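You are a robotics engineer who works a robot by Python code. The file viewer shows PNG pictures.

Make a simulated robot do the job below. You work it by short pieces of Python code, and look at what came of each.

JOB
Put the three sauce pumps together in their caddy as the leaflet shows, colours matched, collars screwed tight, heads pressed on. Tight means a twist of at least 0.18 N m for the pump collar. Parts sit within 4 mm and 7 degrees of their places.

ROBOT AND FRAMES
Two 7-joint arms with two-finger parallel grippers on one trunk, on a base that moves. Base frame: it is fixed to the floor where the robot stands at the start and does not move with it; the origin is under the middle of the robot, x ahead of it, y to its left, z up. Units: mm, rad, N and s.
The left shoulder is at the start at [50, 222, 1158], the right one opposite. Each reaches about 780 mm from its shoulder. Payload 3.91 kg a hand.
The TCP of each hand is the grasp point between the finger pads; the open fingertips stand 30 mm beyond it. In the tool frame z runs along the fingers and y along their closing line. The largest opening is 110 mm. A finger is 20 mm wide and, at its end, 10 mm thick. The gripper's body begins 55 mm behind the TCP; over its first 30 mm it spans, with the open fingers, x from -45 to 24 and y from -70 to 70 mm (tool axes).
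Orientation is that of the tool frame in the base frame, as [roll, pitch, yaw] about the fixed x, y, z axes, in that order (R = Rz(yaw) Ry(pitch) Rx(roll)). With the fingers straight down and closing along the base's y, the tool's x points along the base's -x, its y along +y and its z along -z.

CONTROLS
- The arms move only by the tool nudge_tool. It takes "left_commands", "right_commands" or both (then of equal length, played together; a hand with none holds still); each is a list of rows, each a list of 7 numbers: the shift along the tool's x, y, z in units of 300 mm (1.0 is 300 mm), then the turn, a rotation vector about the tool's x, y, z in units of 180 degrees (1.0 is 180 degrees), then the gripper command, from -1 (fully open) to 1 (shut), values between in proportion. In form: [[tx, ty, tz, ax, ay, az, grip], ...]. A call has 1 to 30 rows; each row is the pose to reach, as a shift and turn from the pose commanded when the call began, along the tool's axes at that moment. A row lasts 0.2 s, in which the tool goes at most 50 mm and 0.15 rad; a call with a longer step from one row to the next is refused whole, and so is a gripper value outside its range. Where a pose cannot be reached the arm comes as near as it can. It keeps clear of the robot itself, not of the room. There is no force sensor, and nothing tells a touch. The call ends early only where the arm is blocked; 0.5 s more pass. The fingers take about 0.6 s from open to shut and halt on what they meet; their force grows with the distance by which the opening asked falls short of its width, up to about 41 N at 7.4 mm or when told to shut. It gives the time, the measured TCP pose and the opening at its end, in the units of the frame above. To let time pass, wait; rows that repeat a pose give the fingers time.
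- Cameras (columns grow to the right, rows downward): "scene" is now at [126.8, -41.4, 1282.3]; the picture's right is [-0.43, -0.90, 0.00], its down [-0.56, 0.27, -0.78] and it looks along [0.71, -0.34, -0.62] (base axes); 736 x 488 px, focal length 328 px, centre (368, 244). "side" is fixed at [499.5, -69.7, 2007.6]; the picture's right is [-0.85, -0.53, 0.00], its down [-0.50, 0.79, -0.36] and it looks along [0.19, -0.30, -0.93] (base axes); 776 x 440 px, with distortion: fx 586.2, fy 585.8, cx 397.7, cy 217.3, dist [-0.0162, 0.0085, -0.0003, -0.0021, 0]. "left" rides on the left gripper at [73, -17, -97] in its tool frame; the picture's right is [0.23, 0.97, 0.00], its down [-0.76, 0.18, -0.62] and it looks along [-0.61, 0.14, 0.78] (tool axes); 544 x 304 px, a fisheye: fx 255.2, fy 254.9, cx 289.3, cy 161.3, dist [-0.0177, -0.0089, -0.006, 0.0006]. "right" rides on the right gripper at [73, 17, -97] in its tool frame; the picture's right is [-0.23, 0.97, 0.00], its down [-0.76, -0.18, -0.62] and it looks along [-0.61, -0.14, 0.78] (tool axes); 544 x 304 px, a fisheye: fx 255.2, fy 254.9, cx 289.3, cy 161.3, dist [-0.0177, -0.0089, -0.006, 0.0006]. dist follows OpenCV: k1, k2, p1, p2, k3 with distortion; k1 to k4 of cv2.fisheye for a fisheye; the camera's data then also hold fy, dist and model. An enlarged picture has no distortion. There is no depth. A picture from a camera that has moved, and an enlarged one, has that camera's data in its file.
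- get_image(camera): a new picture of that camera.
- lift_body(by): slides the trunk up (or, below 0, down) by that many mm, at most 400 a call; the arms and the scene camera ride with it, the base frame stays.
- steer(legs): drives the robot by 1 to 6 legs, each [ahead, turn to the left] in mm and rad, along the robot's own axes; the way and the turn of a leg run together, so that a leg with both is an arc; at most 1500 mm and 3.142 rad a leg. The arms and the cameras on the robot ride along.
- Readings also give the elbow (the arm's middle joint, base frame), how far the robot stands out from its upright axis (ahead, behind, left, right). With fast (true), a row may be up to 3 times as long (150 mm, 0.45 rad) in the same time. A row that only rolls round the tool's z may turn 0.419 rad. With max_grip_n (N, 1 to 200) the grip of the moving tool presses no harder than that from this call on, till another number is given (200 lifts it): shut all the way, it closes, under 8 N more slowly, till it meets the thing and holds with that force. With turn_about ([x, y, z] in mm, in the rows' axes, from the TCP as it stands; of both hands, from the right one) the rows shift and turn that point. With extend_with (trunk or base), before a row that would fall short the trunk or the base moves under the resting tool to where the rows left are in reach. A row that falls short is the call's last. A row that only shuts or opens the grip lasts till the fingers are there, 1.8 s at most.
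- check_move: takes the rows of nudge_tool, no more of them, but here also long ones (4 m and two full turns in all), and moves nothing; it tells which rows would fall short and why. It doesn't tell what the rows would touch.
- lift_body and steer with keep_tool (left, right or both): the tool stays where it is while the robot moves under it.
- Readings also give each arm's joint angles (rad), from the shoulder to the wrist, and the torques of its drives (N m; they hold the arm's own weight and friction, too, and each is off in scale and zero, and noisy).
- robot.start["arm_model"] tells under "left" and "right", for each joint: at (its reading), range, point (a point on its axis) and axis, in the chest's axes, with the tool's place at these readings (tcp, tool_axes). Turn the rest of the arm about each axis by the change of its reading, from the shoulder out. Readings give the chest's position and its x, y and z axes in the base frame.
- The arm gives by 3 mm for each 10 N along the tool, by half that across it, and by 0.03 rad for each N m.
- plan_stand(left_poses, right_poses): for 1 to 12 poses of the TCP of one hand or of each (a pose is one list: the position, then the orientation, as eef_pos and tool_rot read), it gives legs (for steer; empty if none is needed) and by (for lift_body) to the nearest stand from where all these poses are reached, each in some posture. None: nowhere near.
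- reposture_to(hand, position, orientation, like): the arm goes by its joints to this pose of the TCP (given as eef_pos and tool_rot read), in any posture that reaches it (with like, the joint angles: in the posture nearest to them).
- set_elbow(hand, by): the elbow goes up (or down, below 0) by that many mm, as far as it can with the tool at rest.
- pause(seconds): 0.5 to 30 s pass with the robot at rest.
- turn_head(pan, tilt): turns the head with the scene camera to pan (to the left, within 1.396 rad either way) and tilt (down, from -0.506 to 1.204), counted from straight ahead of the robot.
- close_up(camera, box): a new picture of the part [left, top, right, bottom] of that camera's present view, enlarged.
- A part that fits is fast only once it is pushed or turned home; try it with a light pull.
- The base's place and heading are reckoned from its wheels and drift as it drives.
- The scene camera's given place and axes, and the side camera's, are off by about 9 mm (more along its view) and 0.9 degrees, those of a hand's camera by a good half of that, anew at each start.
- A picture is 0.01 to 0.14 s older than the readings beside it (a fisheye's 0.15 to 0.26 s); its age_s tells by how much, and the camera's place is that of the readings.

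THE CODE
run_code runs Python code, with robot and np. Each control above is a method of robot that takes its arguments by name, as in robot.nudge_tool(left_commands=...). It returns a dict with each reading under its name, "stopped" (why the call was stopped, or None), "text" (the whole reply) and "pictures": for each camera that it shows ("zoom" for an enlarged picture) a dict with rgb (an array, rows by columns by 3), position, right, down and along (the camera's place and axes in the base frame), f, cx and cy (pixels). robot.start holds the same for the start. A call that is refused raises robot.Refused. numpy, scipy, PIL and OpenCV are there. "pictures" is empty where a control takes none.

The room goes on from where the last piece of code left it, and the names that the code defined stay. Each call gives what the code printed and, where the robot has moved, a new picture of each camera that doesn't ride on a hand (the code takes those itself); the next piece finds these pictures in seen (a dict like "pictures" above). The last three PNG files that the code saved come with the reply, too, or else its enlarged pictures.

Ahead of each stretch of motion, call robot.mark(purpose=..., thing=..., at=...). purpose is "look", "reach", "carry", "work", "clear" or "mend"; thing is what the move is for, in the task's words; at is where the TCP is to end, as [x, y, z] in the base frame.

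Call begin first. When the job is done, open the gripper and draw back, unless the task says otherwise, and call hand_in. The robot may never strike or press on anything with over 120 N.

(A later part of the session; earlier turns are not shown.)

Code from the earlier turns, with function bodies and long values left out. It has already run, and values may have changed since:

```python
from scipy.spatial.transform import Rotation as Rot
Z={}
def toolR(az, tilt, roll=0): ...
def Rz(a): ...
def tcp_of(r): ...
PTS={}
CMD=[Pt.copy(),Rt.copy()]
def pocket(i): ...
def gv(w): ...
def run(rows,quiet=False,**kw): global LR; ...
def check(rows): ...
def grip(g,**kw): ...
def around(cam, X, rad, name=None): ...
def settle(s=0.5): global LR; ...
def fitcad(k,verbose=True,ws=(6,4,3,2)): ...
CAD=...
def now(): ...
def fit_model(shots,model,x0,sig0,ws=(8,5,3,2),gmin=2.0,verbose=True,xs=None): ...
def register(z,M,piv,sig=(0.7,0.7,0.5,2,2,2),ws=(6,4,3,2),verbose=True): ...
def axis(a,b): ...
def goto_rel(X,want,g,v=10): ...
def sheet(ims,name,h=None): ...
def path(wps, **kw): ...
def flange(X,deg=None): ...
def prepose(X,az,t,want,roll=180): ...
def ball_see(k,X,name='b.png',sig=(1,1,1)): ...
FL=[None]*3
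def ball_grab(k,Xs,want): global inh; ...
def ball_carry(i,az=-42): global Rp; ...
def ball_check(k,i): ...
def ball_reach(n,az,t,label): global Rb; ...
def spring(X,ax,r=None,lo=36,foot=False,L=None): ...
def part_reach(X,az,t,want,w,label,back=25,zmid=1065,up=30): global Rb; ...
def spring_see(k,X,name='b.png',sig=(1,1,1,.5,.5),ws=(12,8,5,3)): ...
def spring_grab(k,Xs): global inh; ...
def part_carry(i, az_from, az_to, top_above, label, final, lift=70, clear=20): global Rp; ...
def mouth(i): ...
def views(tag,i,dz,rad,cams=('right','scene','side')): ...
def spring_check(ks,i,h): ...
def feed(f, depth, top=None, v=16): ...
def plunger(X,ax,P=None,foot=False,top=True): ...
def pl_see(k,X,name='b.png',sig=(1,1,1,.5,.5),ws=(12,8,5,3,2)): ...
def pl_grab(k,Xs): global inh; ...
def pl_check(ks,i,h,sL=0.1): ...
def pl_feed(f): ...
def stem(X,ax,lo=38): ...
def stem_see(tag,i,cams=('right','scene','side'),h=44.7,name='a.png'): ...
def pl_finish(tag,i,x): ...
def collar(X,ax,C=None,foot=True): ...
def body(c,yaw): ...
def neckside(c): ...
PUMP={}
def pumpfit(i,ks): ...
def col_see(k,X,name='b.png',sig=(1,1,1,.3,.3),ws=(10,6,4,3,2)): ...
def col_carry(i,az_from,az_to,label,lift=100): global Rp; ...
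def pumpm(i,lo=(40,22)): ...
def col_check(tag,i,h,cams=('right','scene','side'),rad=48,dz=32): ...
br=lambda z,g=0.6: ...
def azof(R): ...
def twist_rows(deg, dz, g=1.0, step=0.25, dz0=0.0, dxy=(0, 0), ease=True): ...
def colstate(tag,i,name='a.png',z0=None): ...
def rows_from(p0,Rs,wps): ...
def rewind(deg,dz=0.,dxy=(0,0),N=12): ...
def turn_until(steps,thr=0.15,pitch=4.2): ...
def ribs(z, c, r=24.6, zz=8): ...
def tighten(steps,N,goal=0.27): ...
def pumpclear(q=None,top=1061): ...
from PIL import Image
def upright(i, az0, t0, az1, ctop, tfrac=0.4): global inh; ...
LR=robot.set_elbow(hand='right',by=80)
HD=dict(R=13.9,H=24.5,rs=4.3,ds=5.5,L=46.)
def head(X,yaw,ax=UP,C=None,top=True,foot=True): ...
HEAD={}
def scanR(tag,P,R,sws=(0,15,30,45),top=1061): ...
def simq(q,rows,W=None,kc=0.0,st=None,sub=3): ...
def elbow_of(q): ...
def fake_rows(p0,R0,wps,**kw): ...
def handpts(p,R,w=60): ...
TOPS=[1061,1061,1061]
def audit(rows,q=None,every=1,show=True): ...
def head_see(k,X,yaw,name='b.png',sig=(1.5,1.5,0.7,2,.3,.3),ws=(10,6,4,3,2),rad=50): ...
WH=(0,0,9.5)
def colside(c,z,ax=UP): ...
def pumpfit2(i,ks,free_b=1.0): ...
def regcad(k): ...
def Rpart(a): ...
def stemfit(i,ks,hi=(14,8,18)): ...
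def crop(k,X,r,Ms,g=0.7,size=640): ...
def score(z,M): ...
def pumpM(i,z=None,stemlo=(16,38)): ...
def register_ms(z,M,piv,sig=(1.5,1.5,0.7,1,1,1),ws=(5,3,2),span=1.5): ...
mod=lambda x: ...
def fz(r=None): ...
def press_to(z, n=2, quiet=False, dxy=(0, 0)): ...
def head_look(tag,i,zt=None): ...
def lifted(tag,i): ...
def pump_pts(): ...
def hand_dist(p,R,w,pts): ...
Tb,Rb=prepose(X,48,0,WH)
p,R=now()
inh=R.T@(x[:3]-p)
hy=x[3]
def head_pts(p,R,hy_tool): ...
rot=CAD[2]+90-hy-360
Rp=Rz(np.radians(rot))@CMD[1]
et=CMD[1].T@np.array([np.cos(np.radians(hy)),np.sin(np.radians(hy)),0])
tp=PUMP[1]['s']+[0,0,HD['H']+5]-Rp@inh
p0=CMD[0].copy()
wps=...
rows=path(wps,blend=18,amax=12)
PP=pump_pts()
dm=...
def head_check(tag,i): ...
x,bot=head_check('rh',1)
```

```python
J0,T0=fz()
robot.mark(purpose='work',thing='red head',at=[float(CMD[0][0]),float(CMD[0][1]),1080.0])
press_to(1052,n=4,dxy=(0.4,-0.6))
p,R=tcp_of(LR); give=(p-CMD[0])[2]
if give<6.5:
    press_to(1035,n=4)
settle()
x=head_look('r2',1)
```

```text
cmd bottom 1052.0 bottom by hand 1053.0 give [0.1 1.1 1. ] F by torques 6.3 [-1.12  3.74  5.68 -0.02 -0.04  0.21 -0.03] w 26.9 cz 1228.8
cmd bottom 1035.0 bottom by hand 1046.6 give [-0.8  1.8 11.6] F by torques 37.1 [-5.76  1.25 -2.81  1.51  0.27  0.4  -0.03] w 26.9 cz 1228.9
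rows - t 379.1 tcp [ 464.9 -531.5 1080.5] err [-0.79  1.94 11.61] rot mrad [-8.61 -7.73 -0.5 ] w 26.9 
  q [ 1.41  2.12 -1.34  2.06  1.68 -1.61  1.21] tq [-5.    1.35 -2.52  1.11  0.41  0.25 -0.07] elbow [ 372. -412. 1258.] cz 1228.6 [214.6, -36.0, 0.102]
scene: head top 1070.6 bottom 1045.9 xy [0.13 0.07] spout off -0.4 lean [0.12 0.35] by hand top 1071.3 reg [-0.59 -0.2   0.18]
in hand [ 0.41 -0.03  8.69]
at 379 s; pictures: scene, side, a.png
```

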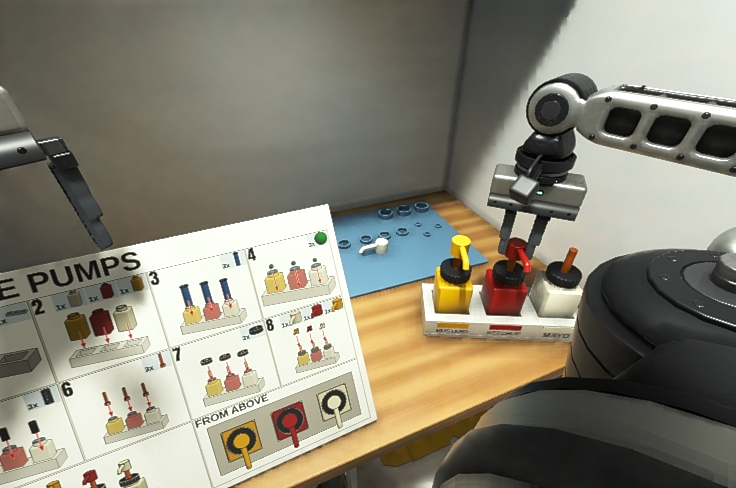

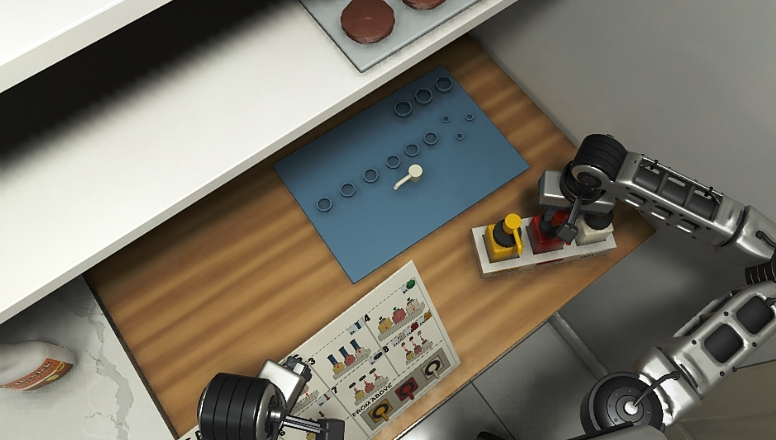

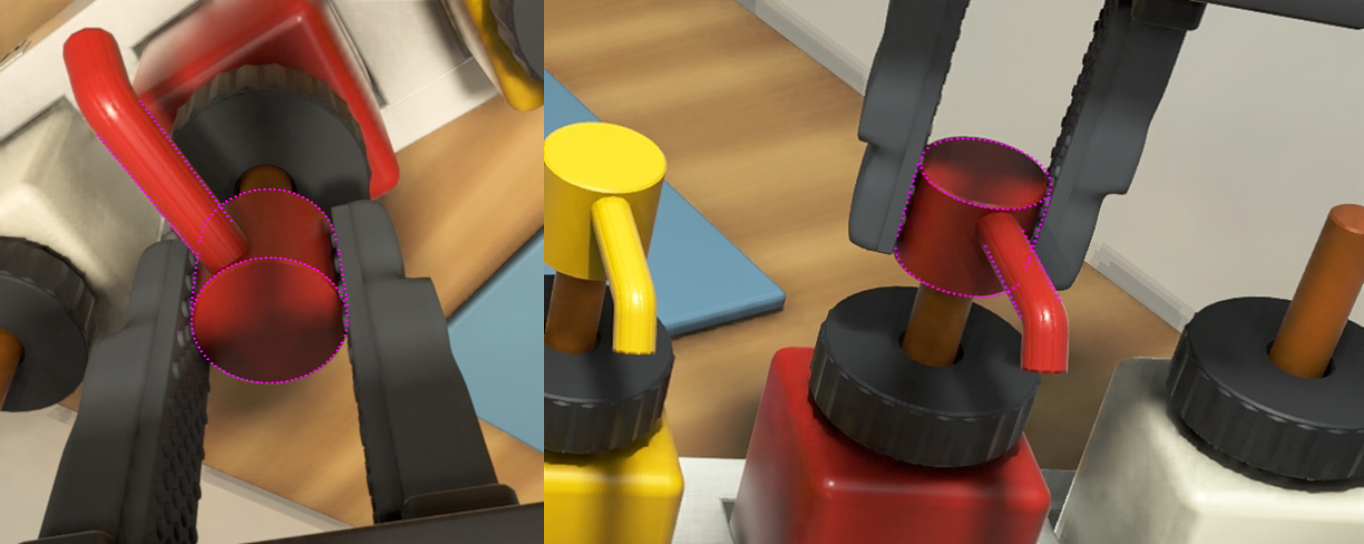

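```python
robot.mark(purpose='work',thing='red head',at=[float(CMD[0][0]),float(CMD[0][1]),1095.0])
press_to(1061,n=6)
settle(); up=lifted('r3',1)
```

```text
cmd bottom 1061.0 bottom by hand 1061.5 give [ 0.4 -0.2  0.5] F by torques -1.6 [-0.02  3.12  8.03 -1.08  0.11 -0.05 -0.05] w 26.9 cz 1228.1
rows - t 381.1 tcp [ 466.2 -533.6 1095.4] err [ 0.51 -0.16  0.51] rot mrad [-0.24  0.54  4.48] w 26.9 
  q [ 1.41  2.12 -1.29  2.05  1.71 -1.66  1.21] tq [ 0.41  3.51  7.59 -0.7  -0.02  0.08 -0.07] elbow [ 372. -417. 1259.] cz 1228.2 [214.6, -36.0, 0.102]
bottle lifted by 3.7 [ 0.08 -0.06] score 0.85
at 381 s; pictures: scene, side, b.png
```

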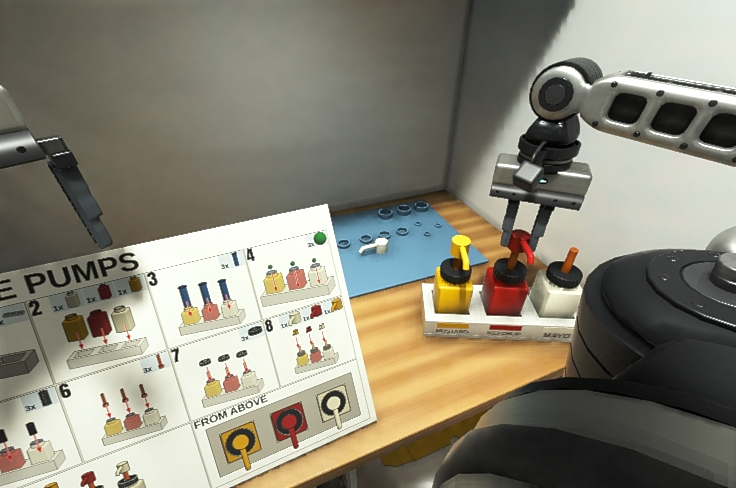

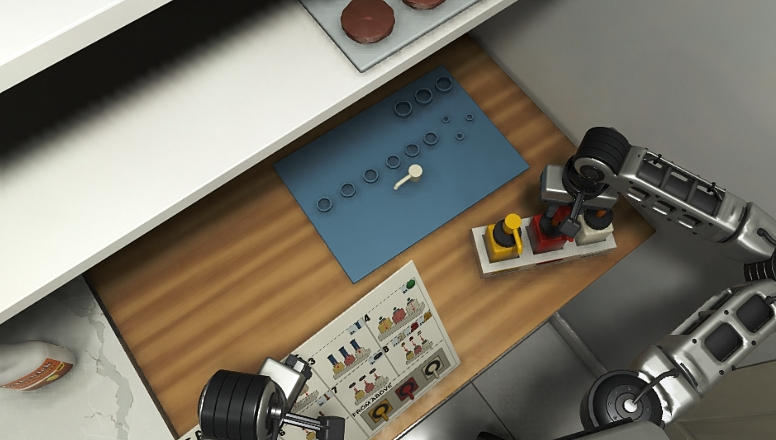

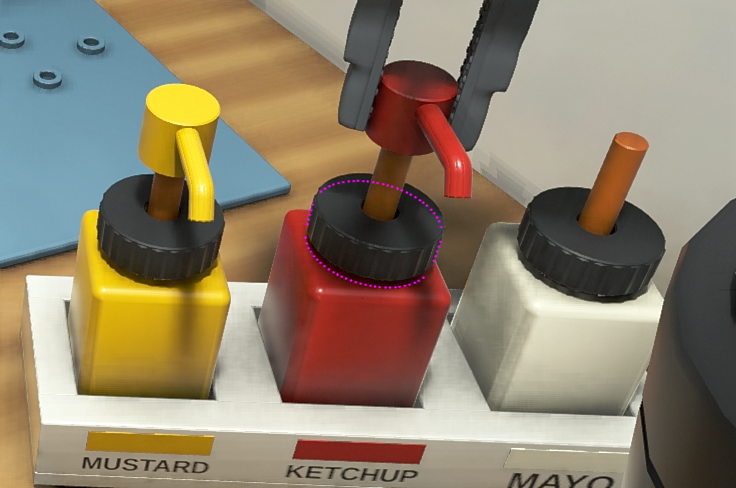

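```python
robot.mark(purpose='work',thing='red head',at=[float(a) for a in CMD[0]+[0,0,-16]])
press_to(1045.5,n=4)
robot.mark(purpose='clear',thing='red head',at=[float(a) for a in CMD[0]+[0,0,45]])
grip(gv(44),quiet=True)
settle(); lifted('r4',1)
x=head_look('r4',1,zt=1072)
TOPS[1]=1073
print({k:np.round(v) for k,v in PTS.items() if np.linalg.norm(np.array(v)[:2]-HEAD['whead'][:2])<90})
X=HEAD['whead'][:3]
for az in (-129,):
    Tb,Rb=prepose(X,az,0,WH); p0=CMD[0].copy(); pre=Tb+[0,0,36]
    wps=[(p0+[0,0,46],CMD[1],gv(44),30),(np.array([620,-540,1118.]),toolR(-66+(az+66)*0.6,0,180),gv(44)),(Tb+[-12,0,85],Rb,gv(44)),(pre,Rb,gv(44),25)]
    rows=path(wps,blend=22); print(len(rows)); qe=audit(rows,every=3)
    PP=pump_pts(); print([hand_dist(p,R,44,PP).min() for p,R,g in rows+[(Tb,Rb,0)]])
    audit([(Tb,Rb,0)],q=qe);
```

```text
cmd bottom 1045.5 bottom by hand 1046.8 give [0.5 0.4 1.3] F by torques 4.4 [-0.75  4.23  6.04 -0.28  0.02  0.17 -0.08] w 26.9 cz 1228.2
rows - t 383.4 tcp [ 465.3 -533.3 1080.7] err [-0.39  0.14  1.31] rot mrad [-1.15  0.14  4.48] w 44.0 
  q [ 1.4   2.12 -1.33  2.06  1.69 -1.61  1.21] tq [ 0.32  3.76  7.05 -0.62  0.01  0.06 -0.06] elbow [ 372. -415. 1257.] cz 1228.2 [214.6, -36.0, 0.102]
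bottle lifted by 0.0 [0.04 0.03] score 0.82
scene: head top 1071.9 bottom 1047.2 xy [-0.02  0.01] spout off 0.5 lean [0.07 0.46] by hand top 1071.5 reg [ 0.07 -0.65 -0.27]
in hand [ 0.28 -0.06  7.97]
{'collar': array([ 712., -567.,  923.]), 'sp1': array([ 804., -526.,  951.]), 'sp2': array([ 785., -569.,  951.]), 'whead': array([ 750., -525.,  933.])}
15
0 [ 466. -533. 1087.] az -66 wall 39 leaf 202 handleaf 209 shelf 180 pump 152 m 0.38 elb z 1257 [ 1.4   2.12 -1.31  2.05  1.7  -1.63  1.21]
3 [ 505. -535. 1123.] az -76 wall 43 leaf 176 handleaf 204 shelf 129 pump 180 m 0.24 elb z 1255 [ 1.37  1.96 -1.15  1.92  1.72 -1.76  1.42]
6 [ 592. -539. 1119.] az -97 wall 69 leaf 141 handleaf 218 shelf 105 pump 136 m 0.19 elb z 1239 [ 1.33  1.65 -1.09  1.64  1.61 -1.82  1.8 ]
9 [ 681. -532. 1071.] az -117 wall 118 leaf 169 handleaf 180 shelf 152 pump 90 m 0.27 elb z 1215 [ 1.3   1.35 -1.12  1.33  1.47 -1.74  2.1 ]
12 [ 744. -525. 1004.] az -129 wall 173 leaf 165 handleaf 197 shelf 219 pump 55 m 0.41 elb z 1189 [ 1.26  1.1  -1.16  0.99  1.38 -1.6   2.21]
14 [ 750. -525.  978.] az -129 wall 183 leaf 159 handleaf 210 shelf 243 pump 49 m 0.46 elb z 1180 [ 1.22  1.06 -1.17  0.92  1.38 -1.54  2.18]
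min: wall 39 leaf 141 handleaf 179 shelf 105 pump 49 m 0.18
[np.float64(8.0), np.float64(9.0), np.float64(22.0), np.float64(21.0), np.float64(24.0), np.float64(45.0), np.float64(46.0), np.float64(59.0), np.float64(81.0), np.float64(97.0), np.float64(106.0), np.float64(119.0), np.float64(120.0), np.float64(116.0), np.float64(115.0), np.float64(109.0)]
0 [ 750. -525.  942.] az -129 wall 189 leaf 156 handleaf 226 shelf 268 pump 39 m 0.55 elb z 1167 [ 1.16  1.03 -1.18  0.87  1.39 -1.46  2.17]
min: wall 189 leaf 156 handleaf 226 shelf 268 pump 39 m 0.55
at 383 s; pictures: scene, side, b.png, a.png
```

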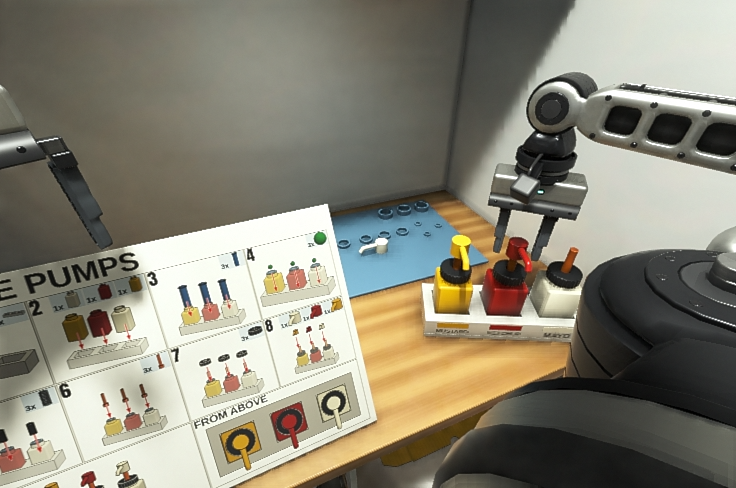

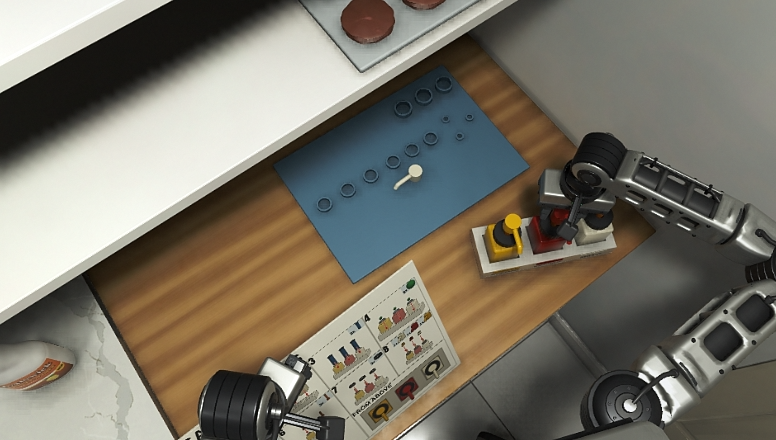

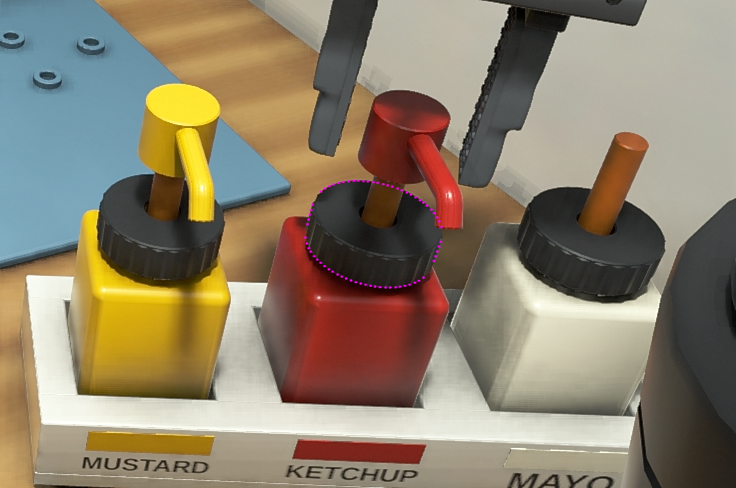

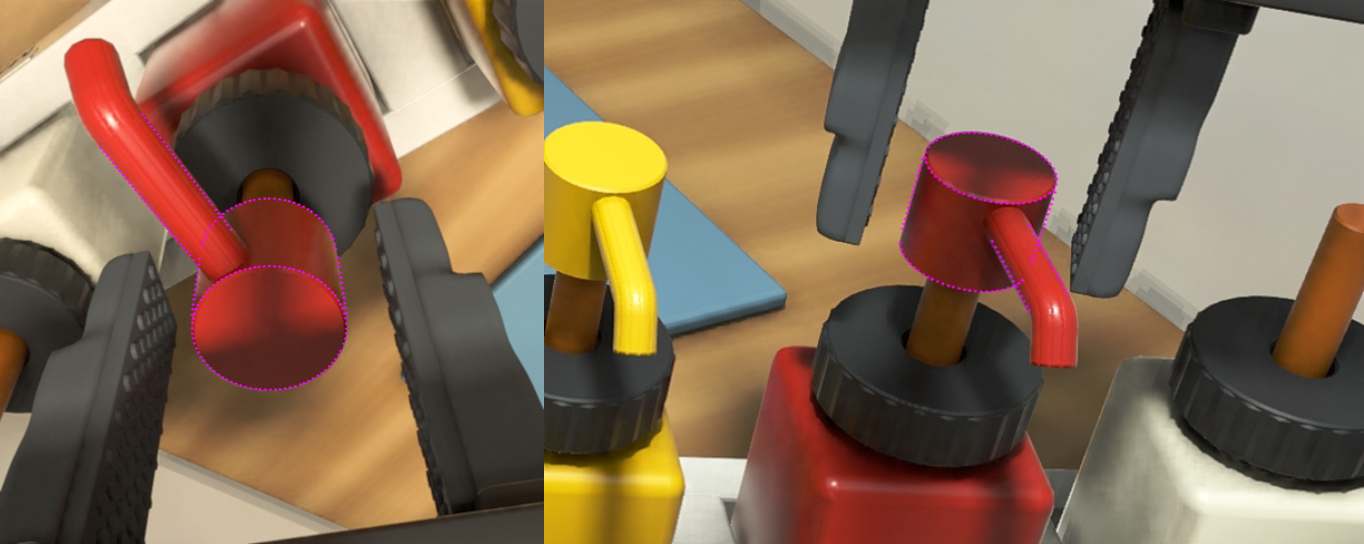

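```python
assert 'every row' in check(rows)
robot.mark(purpose='reach',thing='white head',at=[float(a) for a in Tb])
run(rows); settle()
x=head_see('wh_p',HEAD['whead'][:3],HEAD['whead'][3])
print(LR['right_elbow'],pumpclear(top=1073))
```

```text
rows 15 t 386.9 tcp [ 751.6 -522.8  978. ] err [ 1.48  1.82 -0.3 ] rot mrad [ 2.6   6.38 -1.12] w 44.0 
  q [ 1.25  1.06 -1.21  0.92  1.4  -1.54  2.19] tq [14.91  7.    6.02  1.69  0.05  0.18 -0.03] elbow [ 621. -257. 1180.] cz 1225.6 [214.6, -36.0, 0.102]
rows - t 387.4 tcp [ 751.1 -522.7  978. ] err [ 0.98  1.92 -0.3 ] rot mrad [ 1.34  4.83 -1.12] w 44.0 
  q [ 1.25  1.06 -1.21  0.93  1.4  -1.54  2.19] tq [15.31  6.84  5.86  1.59 -0.03  0.06 -0.07] elbow [ 623. -259. 1180.] cz 1225.6 [214.6, -36.0, 0.102]
fit [ 750.33 -524.55  932.31   71.51    0.14    0.06] +- [0.19 0.15 0.4  0.21 0.26 0.26] inl 0.63
seen - guess [ 0.2   0.06 -0.49] yaw 71.5 in hand [-1.83  0.78 45.69]
[468.7, -485.4, 1180.4] 49.52463747780165
at 387 s; pictures: scene, side, b.png
```

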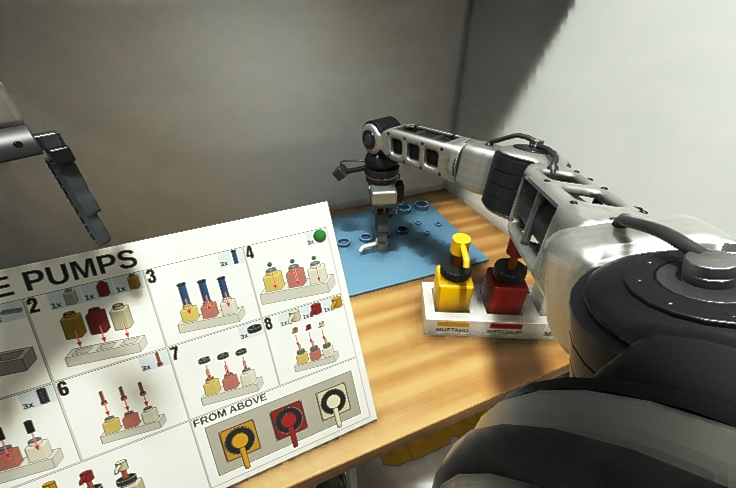

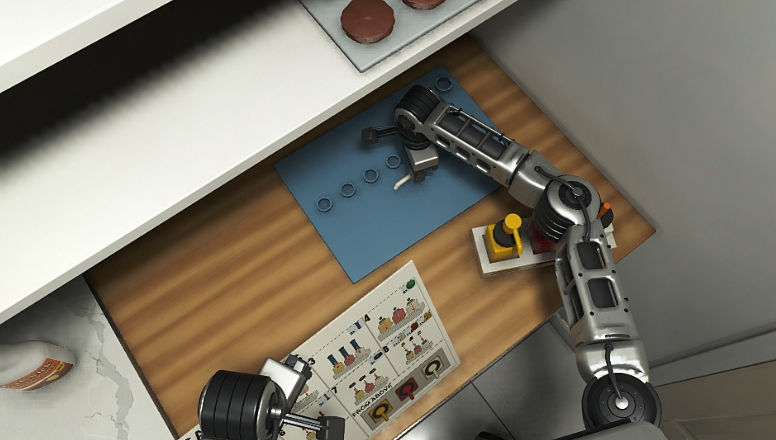

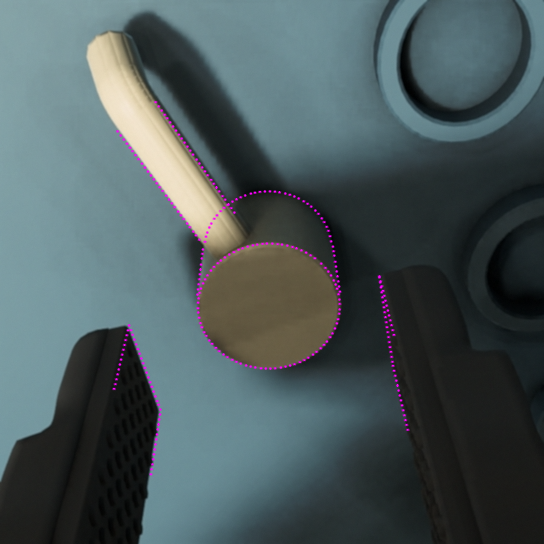

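```python
robot.mark(purpose='reach',thing='white head',at=[float(a) for a in Tb])
goto_rel(x[:3],WH,gv(44),v=14)
p,R=tcp_of(LR); print('in hand by reading',R.T@(x[:3]-p),LR['right_elbow'],pumpclear(top=1073))
grip(1.0,max_grip_n=40)
settle()
x=head_see('wh_g',x[:3],x[3])
p,R=now(); print(p,LR['right_grip_width']); inh=R.T@(x[:3]-p); hy=x[3]; print('hand az',azof(R),'cmd',azof(CMD[1]), 'rot err',Rot.from_matrix(R@CMD[1].T).as_rotvec()*1000)
```

```text
in hand by reading [ 2.2  -1.3  10.19] [464.0, -481.5, 1166.1] 38.95035549389105
rows 1 t 389.2 tcp [ 750.  -527.2  942.3] err [ 0.6  -0.71  0.19] rot mrad [ 1.34  4.83 -1.12] w 26.6 
  q [ 1.18  1.04 -1.21  0.88  1.41 -1.46  2.16] tq [15.38  7.21  5.58  1.37 -0.01  0.07 -0.06] elbow [ 617. -258. 1166.] cz 1225.6 [214.6, -36.0, 0.102]
rows - t 389.7 tcp [ 750.  -527.2  942.3] err [ 0.6  -0.71  0.19] rot mrad [ 1.34  4.83 -1.12] w 26.6 
  q [ 1.18  1.04 -1.21  0.88  1.41 -1.46  2.16] tq [15.71  7.39  5.7   1.4  -0.01  0.07 -0.06] elbow [ 617. -258. 1166.] cz 1225.6 [214.6, -36.0, 0.102]
fit [ 750.91 -525.49  931.8    71.55    0.06    0.07] +- [0.23 0.18 0.43 0.24 0.27 0.26] inl 0.44
seen - guess [ 0.58 -0.93 -0.52] yaw 71.5 in hand [ 1.92 -0.33 10.5 ]
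[ 750.  -527.2  942.3] 26.6
hand az -129.06405201286984 cmd -129.0 rot err [ 1.34  4.83 -1.12]
at 390 s; pictures: scene, side, b.png
```

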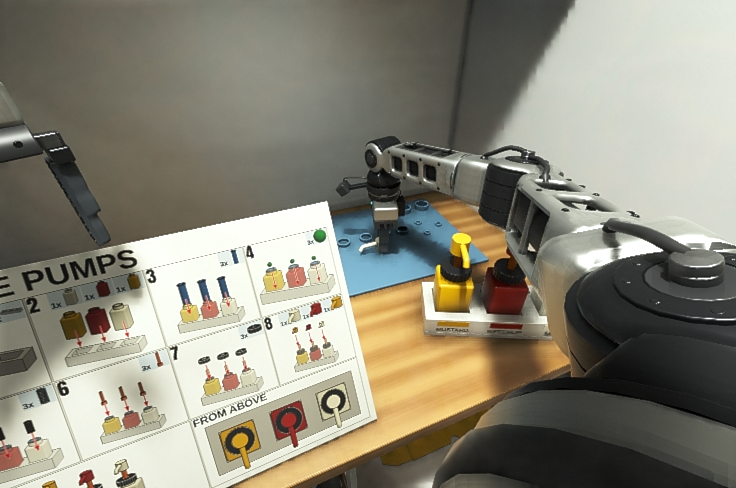

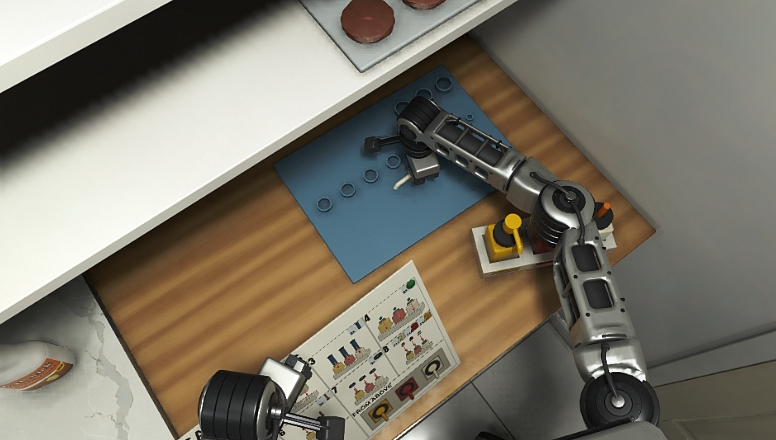

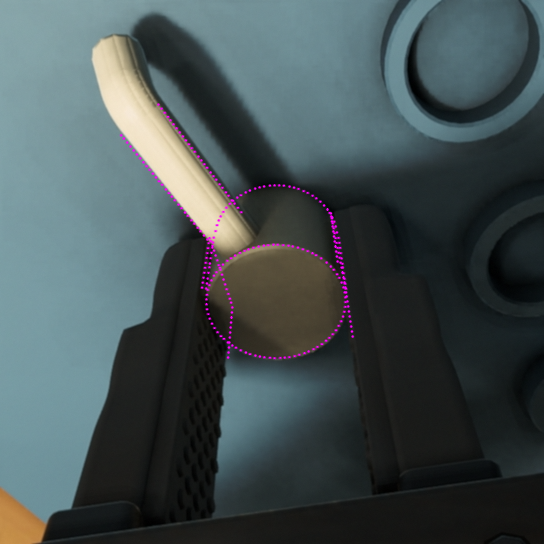

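```python
rot=CAD[2]+90-hy; Rp=Rz(np.radians(rot))@CMD[1]; et=CMD[1].T@np.array([np.cos(np.radians(hy)),np.sin(np.radians(hy)),0])
PUMP[2]['s'][:2]=0.5*(PUMP[2]['s'][:2]+PUMP[2]['b'])
tp=PUMP[2]['s']+[0,0,HD['H']+5]-Rp@inh; p0=CMD[0].copy()
wps=[(p0+[0,0,60],CMD[1],1.0,35),(np.array([640,-560,1105.]),Rpart(0.4),1.0),(np.array([520,-585,1122.]),Rpart(0.8),1.0),(tp+[0,0,21],Rp,1.0),(tp,Rp,1.0,10)]
rows=path(wps,blend=18,amax=12); print(len(rows)); qe=audit(rows,every=3); PP=pump_pts()
dm=[(hand_dist(p,R,28,PP).min(),np.linalg.norm(head_pts(p,R,et)[:,None]-PP[None],axis=2).min().round()) for p,R,g in rows]; print(np.array(dm).T)
print(check(rows))
audit([(tp-[0,0,20],Rp,1.0)],q=qe);
```

```text
16
0 [ 749. -526.  949.] az -129 wall 183 leaf 160 handleaf 224 shelf 263 pump 40 m 0.53 elb z 1170 [ 1.18  1.05 -1.21  0.9   1.41 -1.47  2.18]
3 [ 723. -535. 1027.] az -123 wall 150 leaf 184 handleaf 192 shelf 196 pump 63 m 0.36 elb z 1199 [ 1.29  1.2  -1.18  1.11  1.42 -1.64  2.13]
6 [ 633. -561. 1105.] az -103 wall 88 leaf 165 handleaf 230 shelf 118 pump 112 m 0.19 elb z 1227 [ 1.36  1.51 -1.11  1.43  1.52 -1.81  1.8 ]
9 [ 525. -584. 1121.] az -81 wall 46 leaf 200 handleaf 252 shelf 114 pump 173 m 0.23 elb z 1249 [ 1.36  1.88 -1.15  1.7   1.66 -1.78  1.35]
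12 [ 417. -592. 1122.] az -68 wall 41 leaf 282 handleaf 287 shelf 168 pump 196 m 0.25 elb z 1254 [ 1.44  2.24 -1.24  1.9   1.72 -1.76  0.98]
15 [ 404. -593. 1101.] az -67 wall 43 leaf 288 handleaf 291 shelf 191 pump 178 m 0.27 elb z 1250 [ 1.46  2.29 -1.32  1.93  1.7  -1.7   0.93]
min: wall 39 leaf 160 handleaf 192 shelf 110 pump 40 m 0.19
[[109. 112. 121. 115. 103.  97.  90.  78.  59.  44.  41.  32.  32.  28.  18.  13.]
 [181. 178. 176. 155. 132. 113.  89.  55.  40.  25.  19.  34.  26.  22.  14.   9.]]
every row is in reach
0 [ 404. -593. 1081.] az -67 wall 43 leaf 282 handleaf 289 shelf 205 pump 158 m 0.27 elb z 1247 [ 1.47  2.3  -1.39  1.95  1.67 -1.64  0.93]
min: wall 43 leaf 282 handleaf 289 shelf 205 pump 158 m 0.27
at 390 s; pictures: scene, side
```

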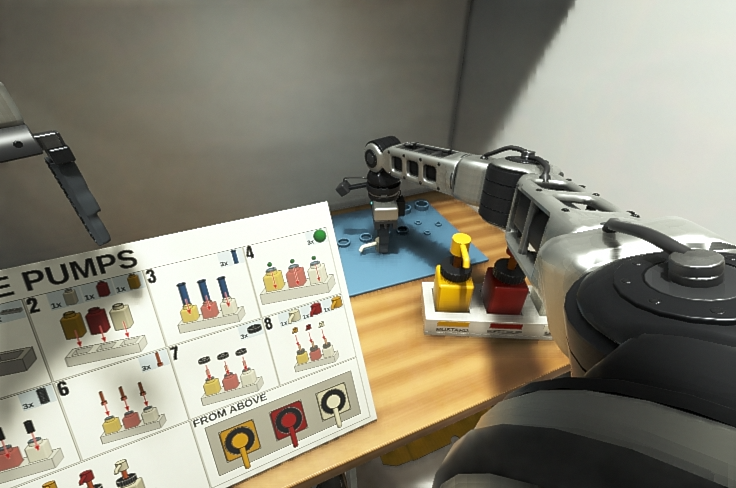

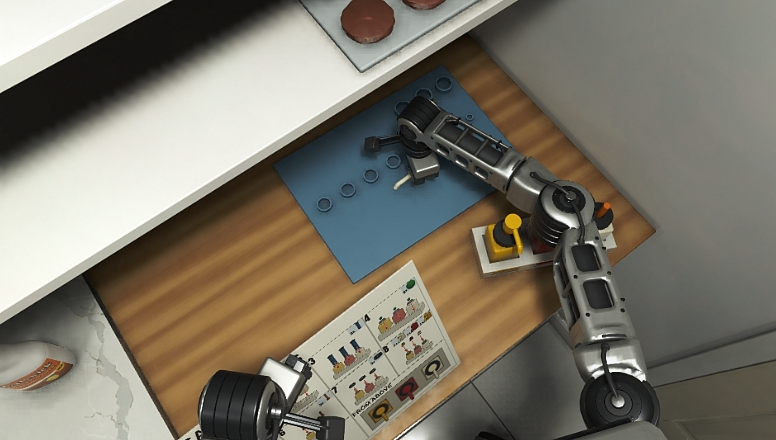

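```python
robot.mark(purpose='carry',thing='white head',at=[float(a) for a in tp-[0,0,18]])
run(rows); settle()
x,bot=head_check('wh',2)
```

```text
rows 16 t 393.3 tcp [ 404.5 -592.3 1101.7] err [0.33 0.62 1.19] rot mrad [5.75 1.8  1.42] w 26.6 
  q [ 1.44  2.29 -1.32  1.93  1.71 -1.69  0.93] tq [-2.61  2.49  7.36 -0.95 -0.02  0.05 -0.08] elbow [ 323. -412. 1256.] cz 1228.4 [214.6, -36.0, 0.102]
rows - t 393.8 tcp [ 404.5 -592.3 1101.9] err [0.33 0.62 1.39] rot mrad [ 5.76  1.79 -0.58] w 26.6 
  q [ 1.44  2.29 -1.32  1.93  1.71 -1.69  0.93] tq [-3.08  2.49  7.41 -0.62  0.01  0.03 -0.07] elbow [ 323. -412. 1256.] cz 1228.4 [214.6, -36.0, 0.102]
right registered [-0.1   0.6   0.55] score 0.48 others [(np.float64(0.41), [-0.1, 0.3, 0.2]), (np.float64(0.16), [0.3, 0.5, 0.1]), (np.float64(0.16), [1.1, -1.1, -0.1])]
scene registered [-0.24  0.16 -0.39  0.1  -0.29  0.04]
side registered [-0.06 -0.35 -0.14 -0.07 -0.11  0.01]
fit [ 403.53 -589.96 1092.07  133.46   -0.23    0.13] +- [0.06 0.12 0.13 0.21 0.29 0.28] inl 0.40
head bottom - stem top [0.51 1.26 7.07] by hand [0.21 1.28 6.95] lean [-0.23  0.13] spout off -0.1
at 394 s; pictures: scene, side, a.png
```

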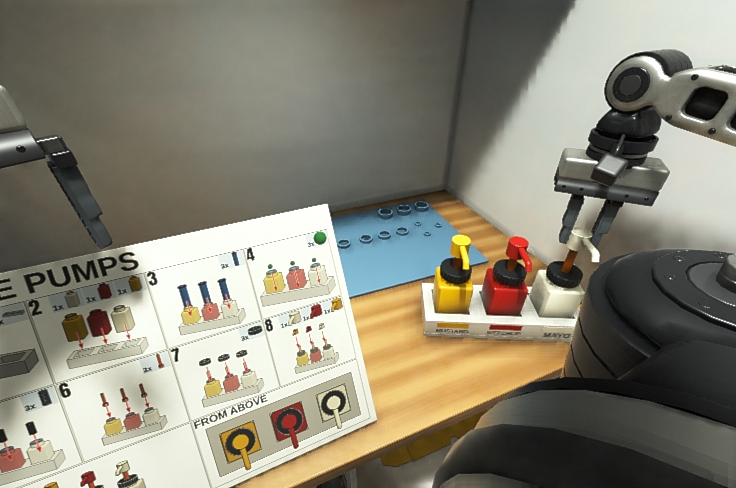

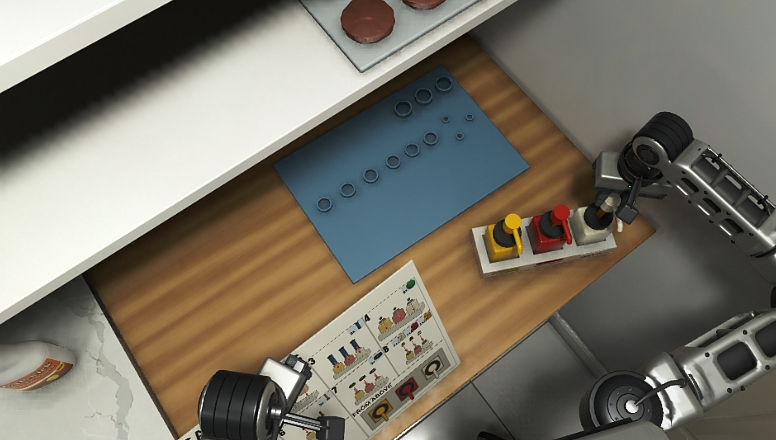

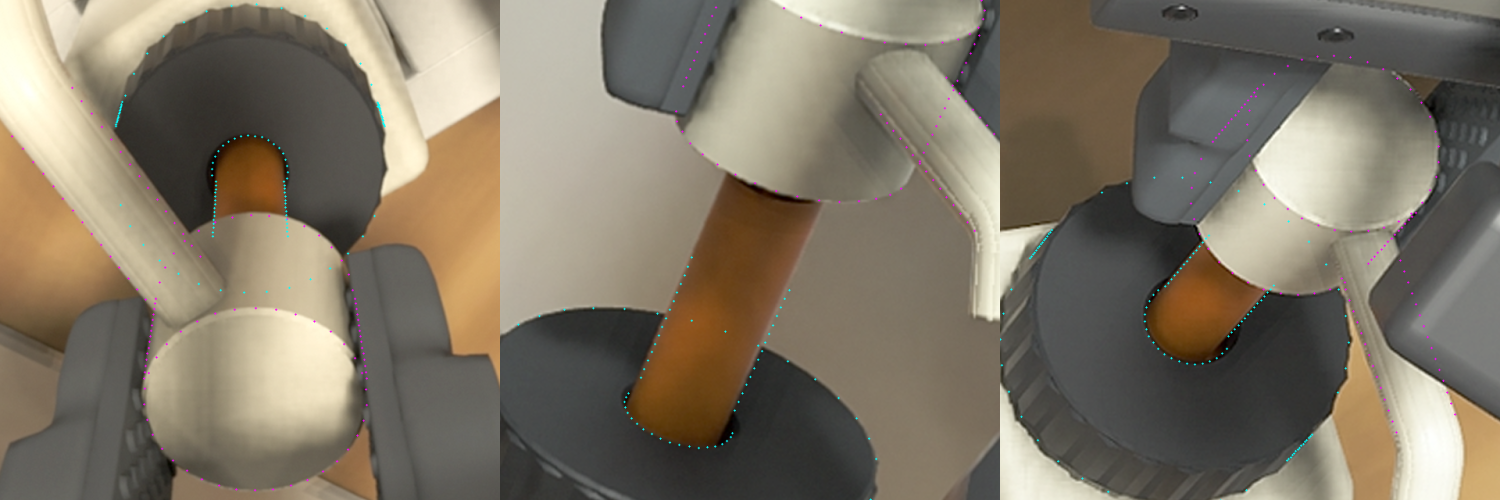

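```python
J0,T0=fz()
robot.mark(purpose='work',thing='white head',at=[float(CMD[0][0]),float(CMD[0][1]),1081.0])
press_to(1052,n=4,dxy=(-0.4,-1.0))
p,R=tcp_of(LR); give=(p-CMD[0])[2]
if give<6.5:
    press_to(1035,n=4)
settle()
x=head_look('w2',2)
```

```text
cmd bottom 1052.0 bottom by hand 1052.1 give [0.6 0.8 0.1] F by torques 3.4 [-2.56  3.72  6.03 -0.05  0.01  0.06 -0.07] w 26.6 cz 1228.5
cmd bottom 1035.0 bottom by hand 1045.9 give [ 0.4  1.5 10.9] F by torques 32.5 [-5.56  2.25 -2.35  1.01  0.24  0.07 -0.09] w 26.6 cz 1227.5
rows - t 396.5 tcp [ 404.1 -592.4 1081.1] err [ 0.33  1.52 10.9 ] rot mrad [-2.04 -8.02 -1.56] w 26.6 
  q [ 1.45  2.3  -1.4   1.94  1.68 -1.61  0.92] tq [-5.61  1.81 -1.8   0.84  0.24 -0.06 -0.07] elbow [ 319. -411. 1252.] cz 1227.3 [214.6, -36.0, 0.102]
scene: head top 1071.0 bottom 1046.3 xy [0.1  0.02] spout off -0.6 lean [-0.31  0.47] by hand top 1070.6 reg [-0.17 -1.17  0.4 ]
in hand [2.25 0.02 9.8 ]
at 397 s; pictures: scene, side, a.png
```

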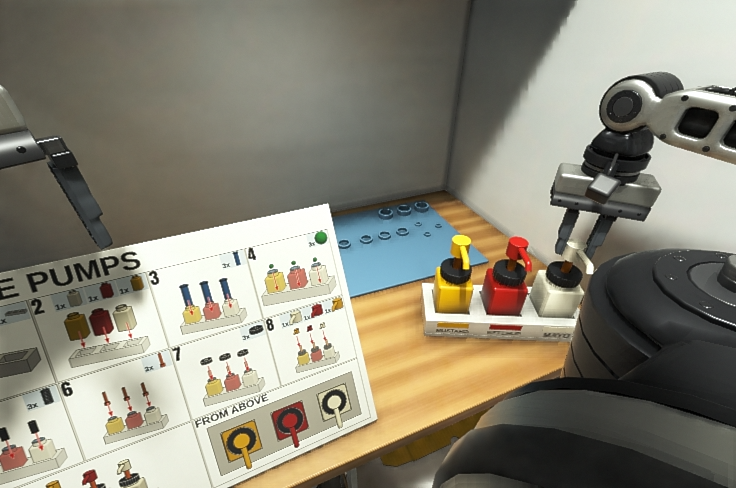

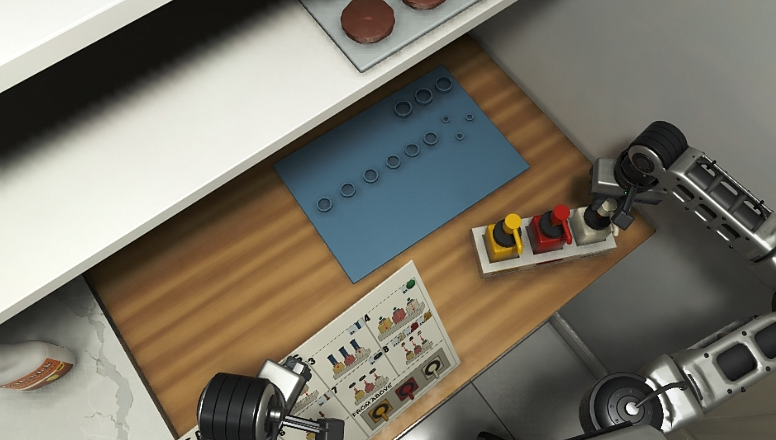

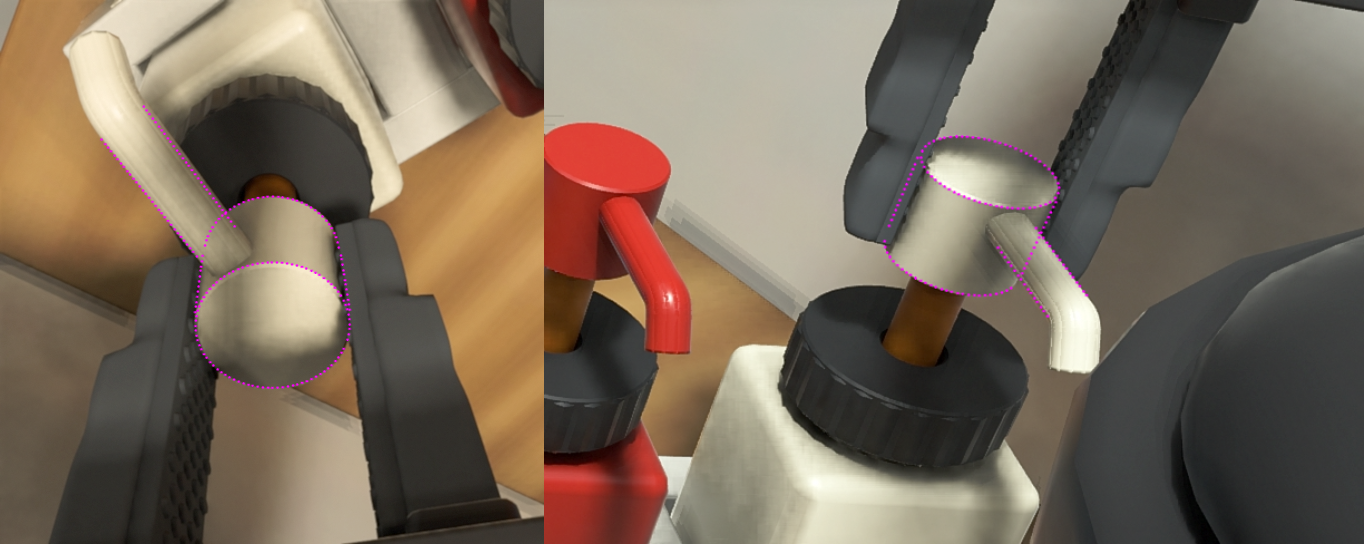

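```python
robot.mark(purpose='work',thing='white head',at=[float(CMD[0][0]),float(CMD[0][1]),1096.0])
press_to(1060.5,n=6)
settle(); up=lifted('w3',2)
```

```text
cmd bottom 1060.5 bottom by hand 1059.7 give [ 0.9 -1.  -0.8] F by torques -2.1 [-3.26  2.93  8.07 -0.81  0.04  0.05 -0.09] w 26.6 cz 1228.4
rows - t 398.6 tcp [ 404.8 -594.9 1094.8] err [ 1.03 -0.98 -0.9 ] rot mrad [ 2.85 -1.61 -1.58] w 26.6 
  q [ 1.45  2.29 -1.34  1.93  1.7  -1.67  0.92] tq [-2.66  3.25  7.96 -0.52  0.    0.07 -0.07] elbow [ 322. -415. 1252.] cz 1228.4 [214.6, -36.0, 0.102]
bottle lifted by 4.3 [-0.6 -0.1] score 0.68
at 399 s; pictures: scene, side, b.png
```

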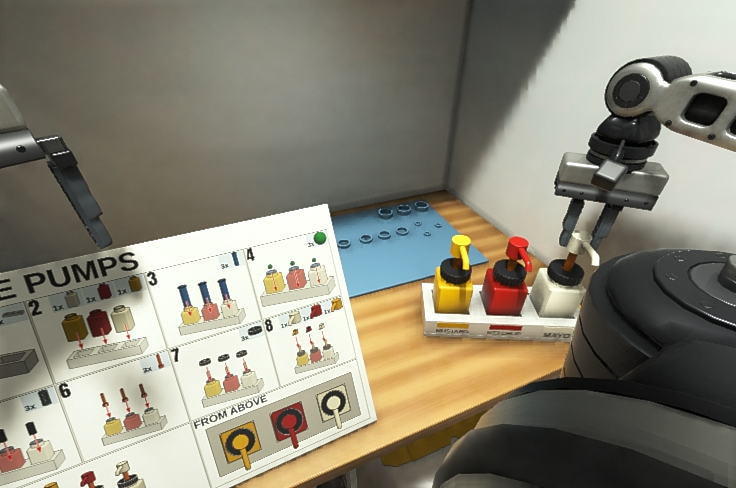

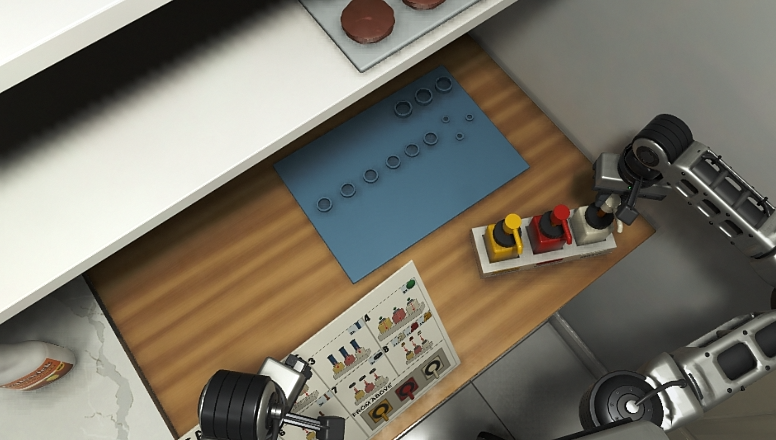

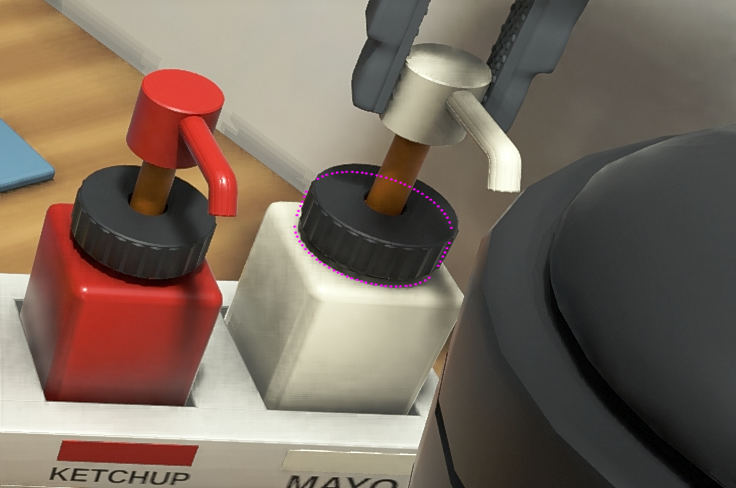

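```python
robot.mark(purpose='work',thing='white head',at=[float(a) for a in CMD[0]+[0,0,-16]])
press_to(1044.8,n=4)
p0=CMD[0].copy(); TOPS[2]=1073
Re=toolR(azof(CMD[1]),15,180); pe=p0+[0,12,115]
robot.mark(purpose='clear',thing='white head',at=[float(a) for a in pe])
grip(gv(50),quiet=True)
rows=path([(p0+[0,0,50],CMD[1],gv(50),30),(pe,Re,-1.0)],blend=12); audit(rows,every=2); PP=pump_pts()
print([hand_dist(p,R,50 if g>-0.9 else 110,PP).min() for p,R,g in rows]); t=check(rows); print(t)
assert 'every row' in t
run(rows); settle()
```

```text
cmd bottom 1044.8 bottom by hand 1046.8 give [ 0.2 -0.9  2. ] F by torques 5.7 [-3.69  2.79  5.76  0.09 -0.01  0.01 -0.04] w 26.6 cz 1228.5
0 [ 404. -594. 1087.] az -67 wall 45 leaf 285 handleaf 291 shelf 200 pump 152 m 0.27 elb z 1254 [ 1.45  2.3  -1.37  1.94  1.68 -1.64  0.92]
2 [ 404. -593. 1137.] az -67 wall 45 leaf 296 handleaf 294 shelf 169 pump 200 m 0.24 elb z 1262 [ 1.42  2.29 -1.19  1.92  1.73 -1.77  0.94]
4 [ 404. -583. 1188.] az -67 wall 48 leaf 295 handleaf 289 shelf 172 pump 244 m 0.20 elb z 1268 [ 1.42  2.33 -1.    2.04  1.68 -1.8   1.01]
5 [ 404. -582. 1195.] az -67 wall 49 leaf 295 handleaf 289 shelf 174 pump 249 m 0.20 elb z 1269 [ 1.42  2.33 -0.98  2.06  1.67 -1.81  1.02]
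min: wall 44 leaf 285 handleaf 289 shelf 169 pump 152 m 0.20
[np.float64(11.0), np.float64(12.0), np.float64(36.0), np.float64(65.0), np.float64(85.0), np.float64(92.0)]
every row is in reach
rows 6 t 401.9 tcp [ 403.6 -580.6 1194.5] err [-0.17  1.32 -0.5 ] rot mrad [ 0.96 -0.22  0.57] w 109.6 
  q [ 1.34  2.37 -0.95  2.06  1.71 -1.76  1.02] tq [-3.65  4.87  6.4  -1.99 -0.33  0.25 -0.06] elbow [ 297. -408. 1285.] cz 1227.2 [214.6, -36.0, 0.102]
rows - t 402.4 tcp [ 403.5 -580.8 1194.2] err [-0.27  1.12 -0.8 ] rot mrad [2.8  0.57 0.57] w 109.6 
  q [ 1.34  2.37 -0.95  2.06  1.71 -1.75  1.02] tq [-3.    4.13  6.45 -2.23 -0.27  0.21 -0.07] elbow [ 297. -408. 1285.] cz 1227.2 [214.6, -36.0, 0.102]
at 402 s; pictures: scene, side
```

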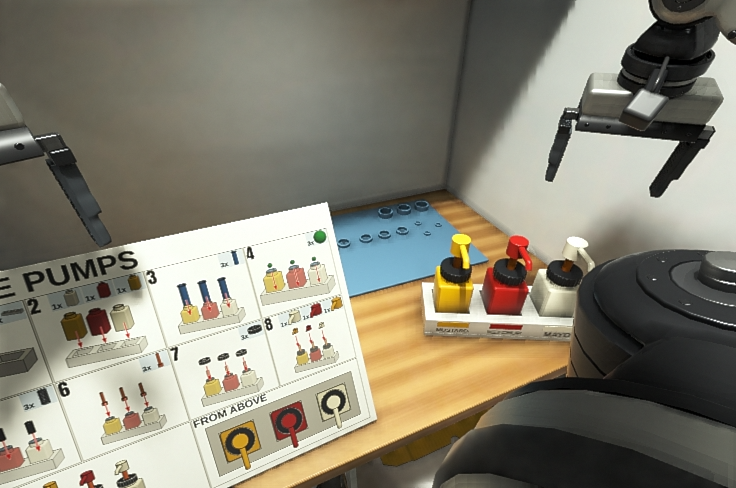

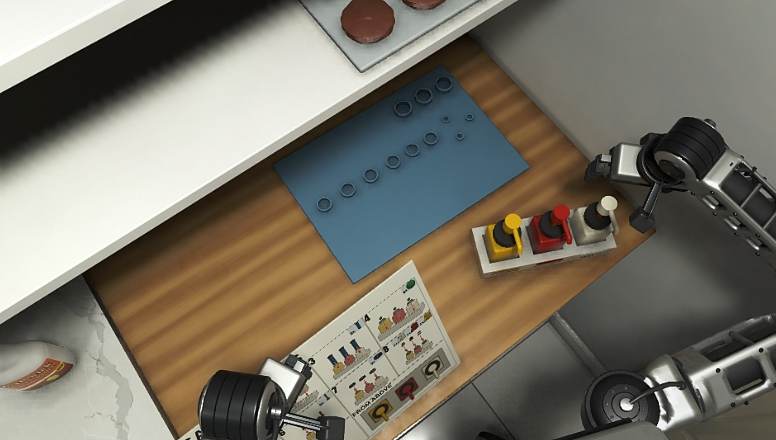

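```python
for c in ('scene','side'):
    Z['F'+c]=around(c,FL[1]+[0,0,-20],160); fitcad('F'+c); regcad('F'+c)
for i in range(3):
    ks=[]
    for c in ('scene','side'):
        k='F%d'%i+c; Z[k]=around(c,FL[i]+[0,0,5],80); Z[k]['corr']=Z['F'+c]['corr']; Z[k]['piv']=Z['F'+c]['piv']; ks.append(Z[k])
    P=PUMP[i]
    mod=lambda x:body(x[:2],x[2])+colside(x[:2],x[3])+head(x[4:7],x[7])
    x=fit_model(ks,mod,[*P['b'],P['yaw'],1019.3,*P['b'],1072,CAD[2]+90],[1,1,1.5,1,1.5,1.5,2,3],ws=(6,4,3,2),verbose=False)
    print(i,'bottle-pocket',x[:2]-pocket(i)[:2],'bottle yaw %.1f'%(x[2]-CAD[2]),'collar top %.1f'%x[3],'head-bottle',x[4:6]-x[:2],'head top %.1f'%x[6],'spout off front %.1f'%(x[7]-CAD[2]-90))
sheet([br(Z['Fscene'],0.85),br(Z['Fside'],0.85)],'a.png',520)
r=robot.close_up(camera='scene',box=[180,290,385,488]); Image.fromarray(r['pictures']['zoom']['rgb']).save('b.png')
r=robot.get_image(camera='right'); Image.fromarray(r['pictures']['right']['rgb']).save('c.png')
```

```text
Fscene caddy shift [ 0.5  -0.71 -0.06  0.27]
scene registered [-0.31  0.34 -0.69 -0.    0.03  0.01]
Fside caddy shift [-0.17  0.37 -0.02 -0.15]
side registered [ 0.15 -0.25  0.53 -0.01  0.02  0.01]
0 bottle-pocket [ 0.49 -0.37] bottle yaw -1.1 collar top 1019.1 head-bottle [ 0.17 -1.55] head top 1071.4 spout off front -0.3
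1 bottle-pocket [ 0.29 -0.46] bottle yaw -2.7 collar top 1018.9 head-bottle [-0.03 -1.38] head top 1071.5 spout off front 0.0
2 bottle-pocket [ 0.23 -0.41] bottle yaw -2.2 collar top 1019.1 head-bottle [ 0.27 -0.7 ] head top 1071.7 spout off front -0.4
at 402 s; pictures: a.png, b.png, c.png
```

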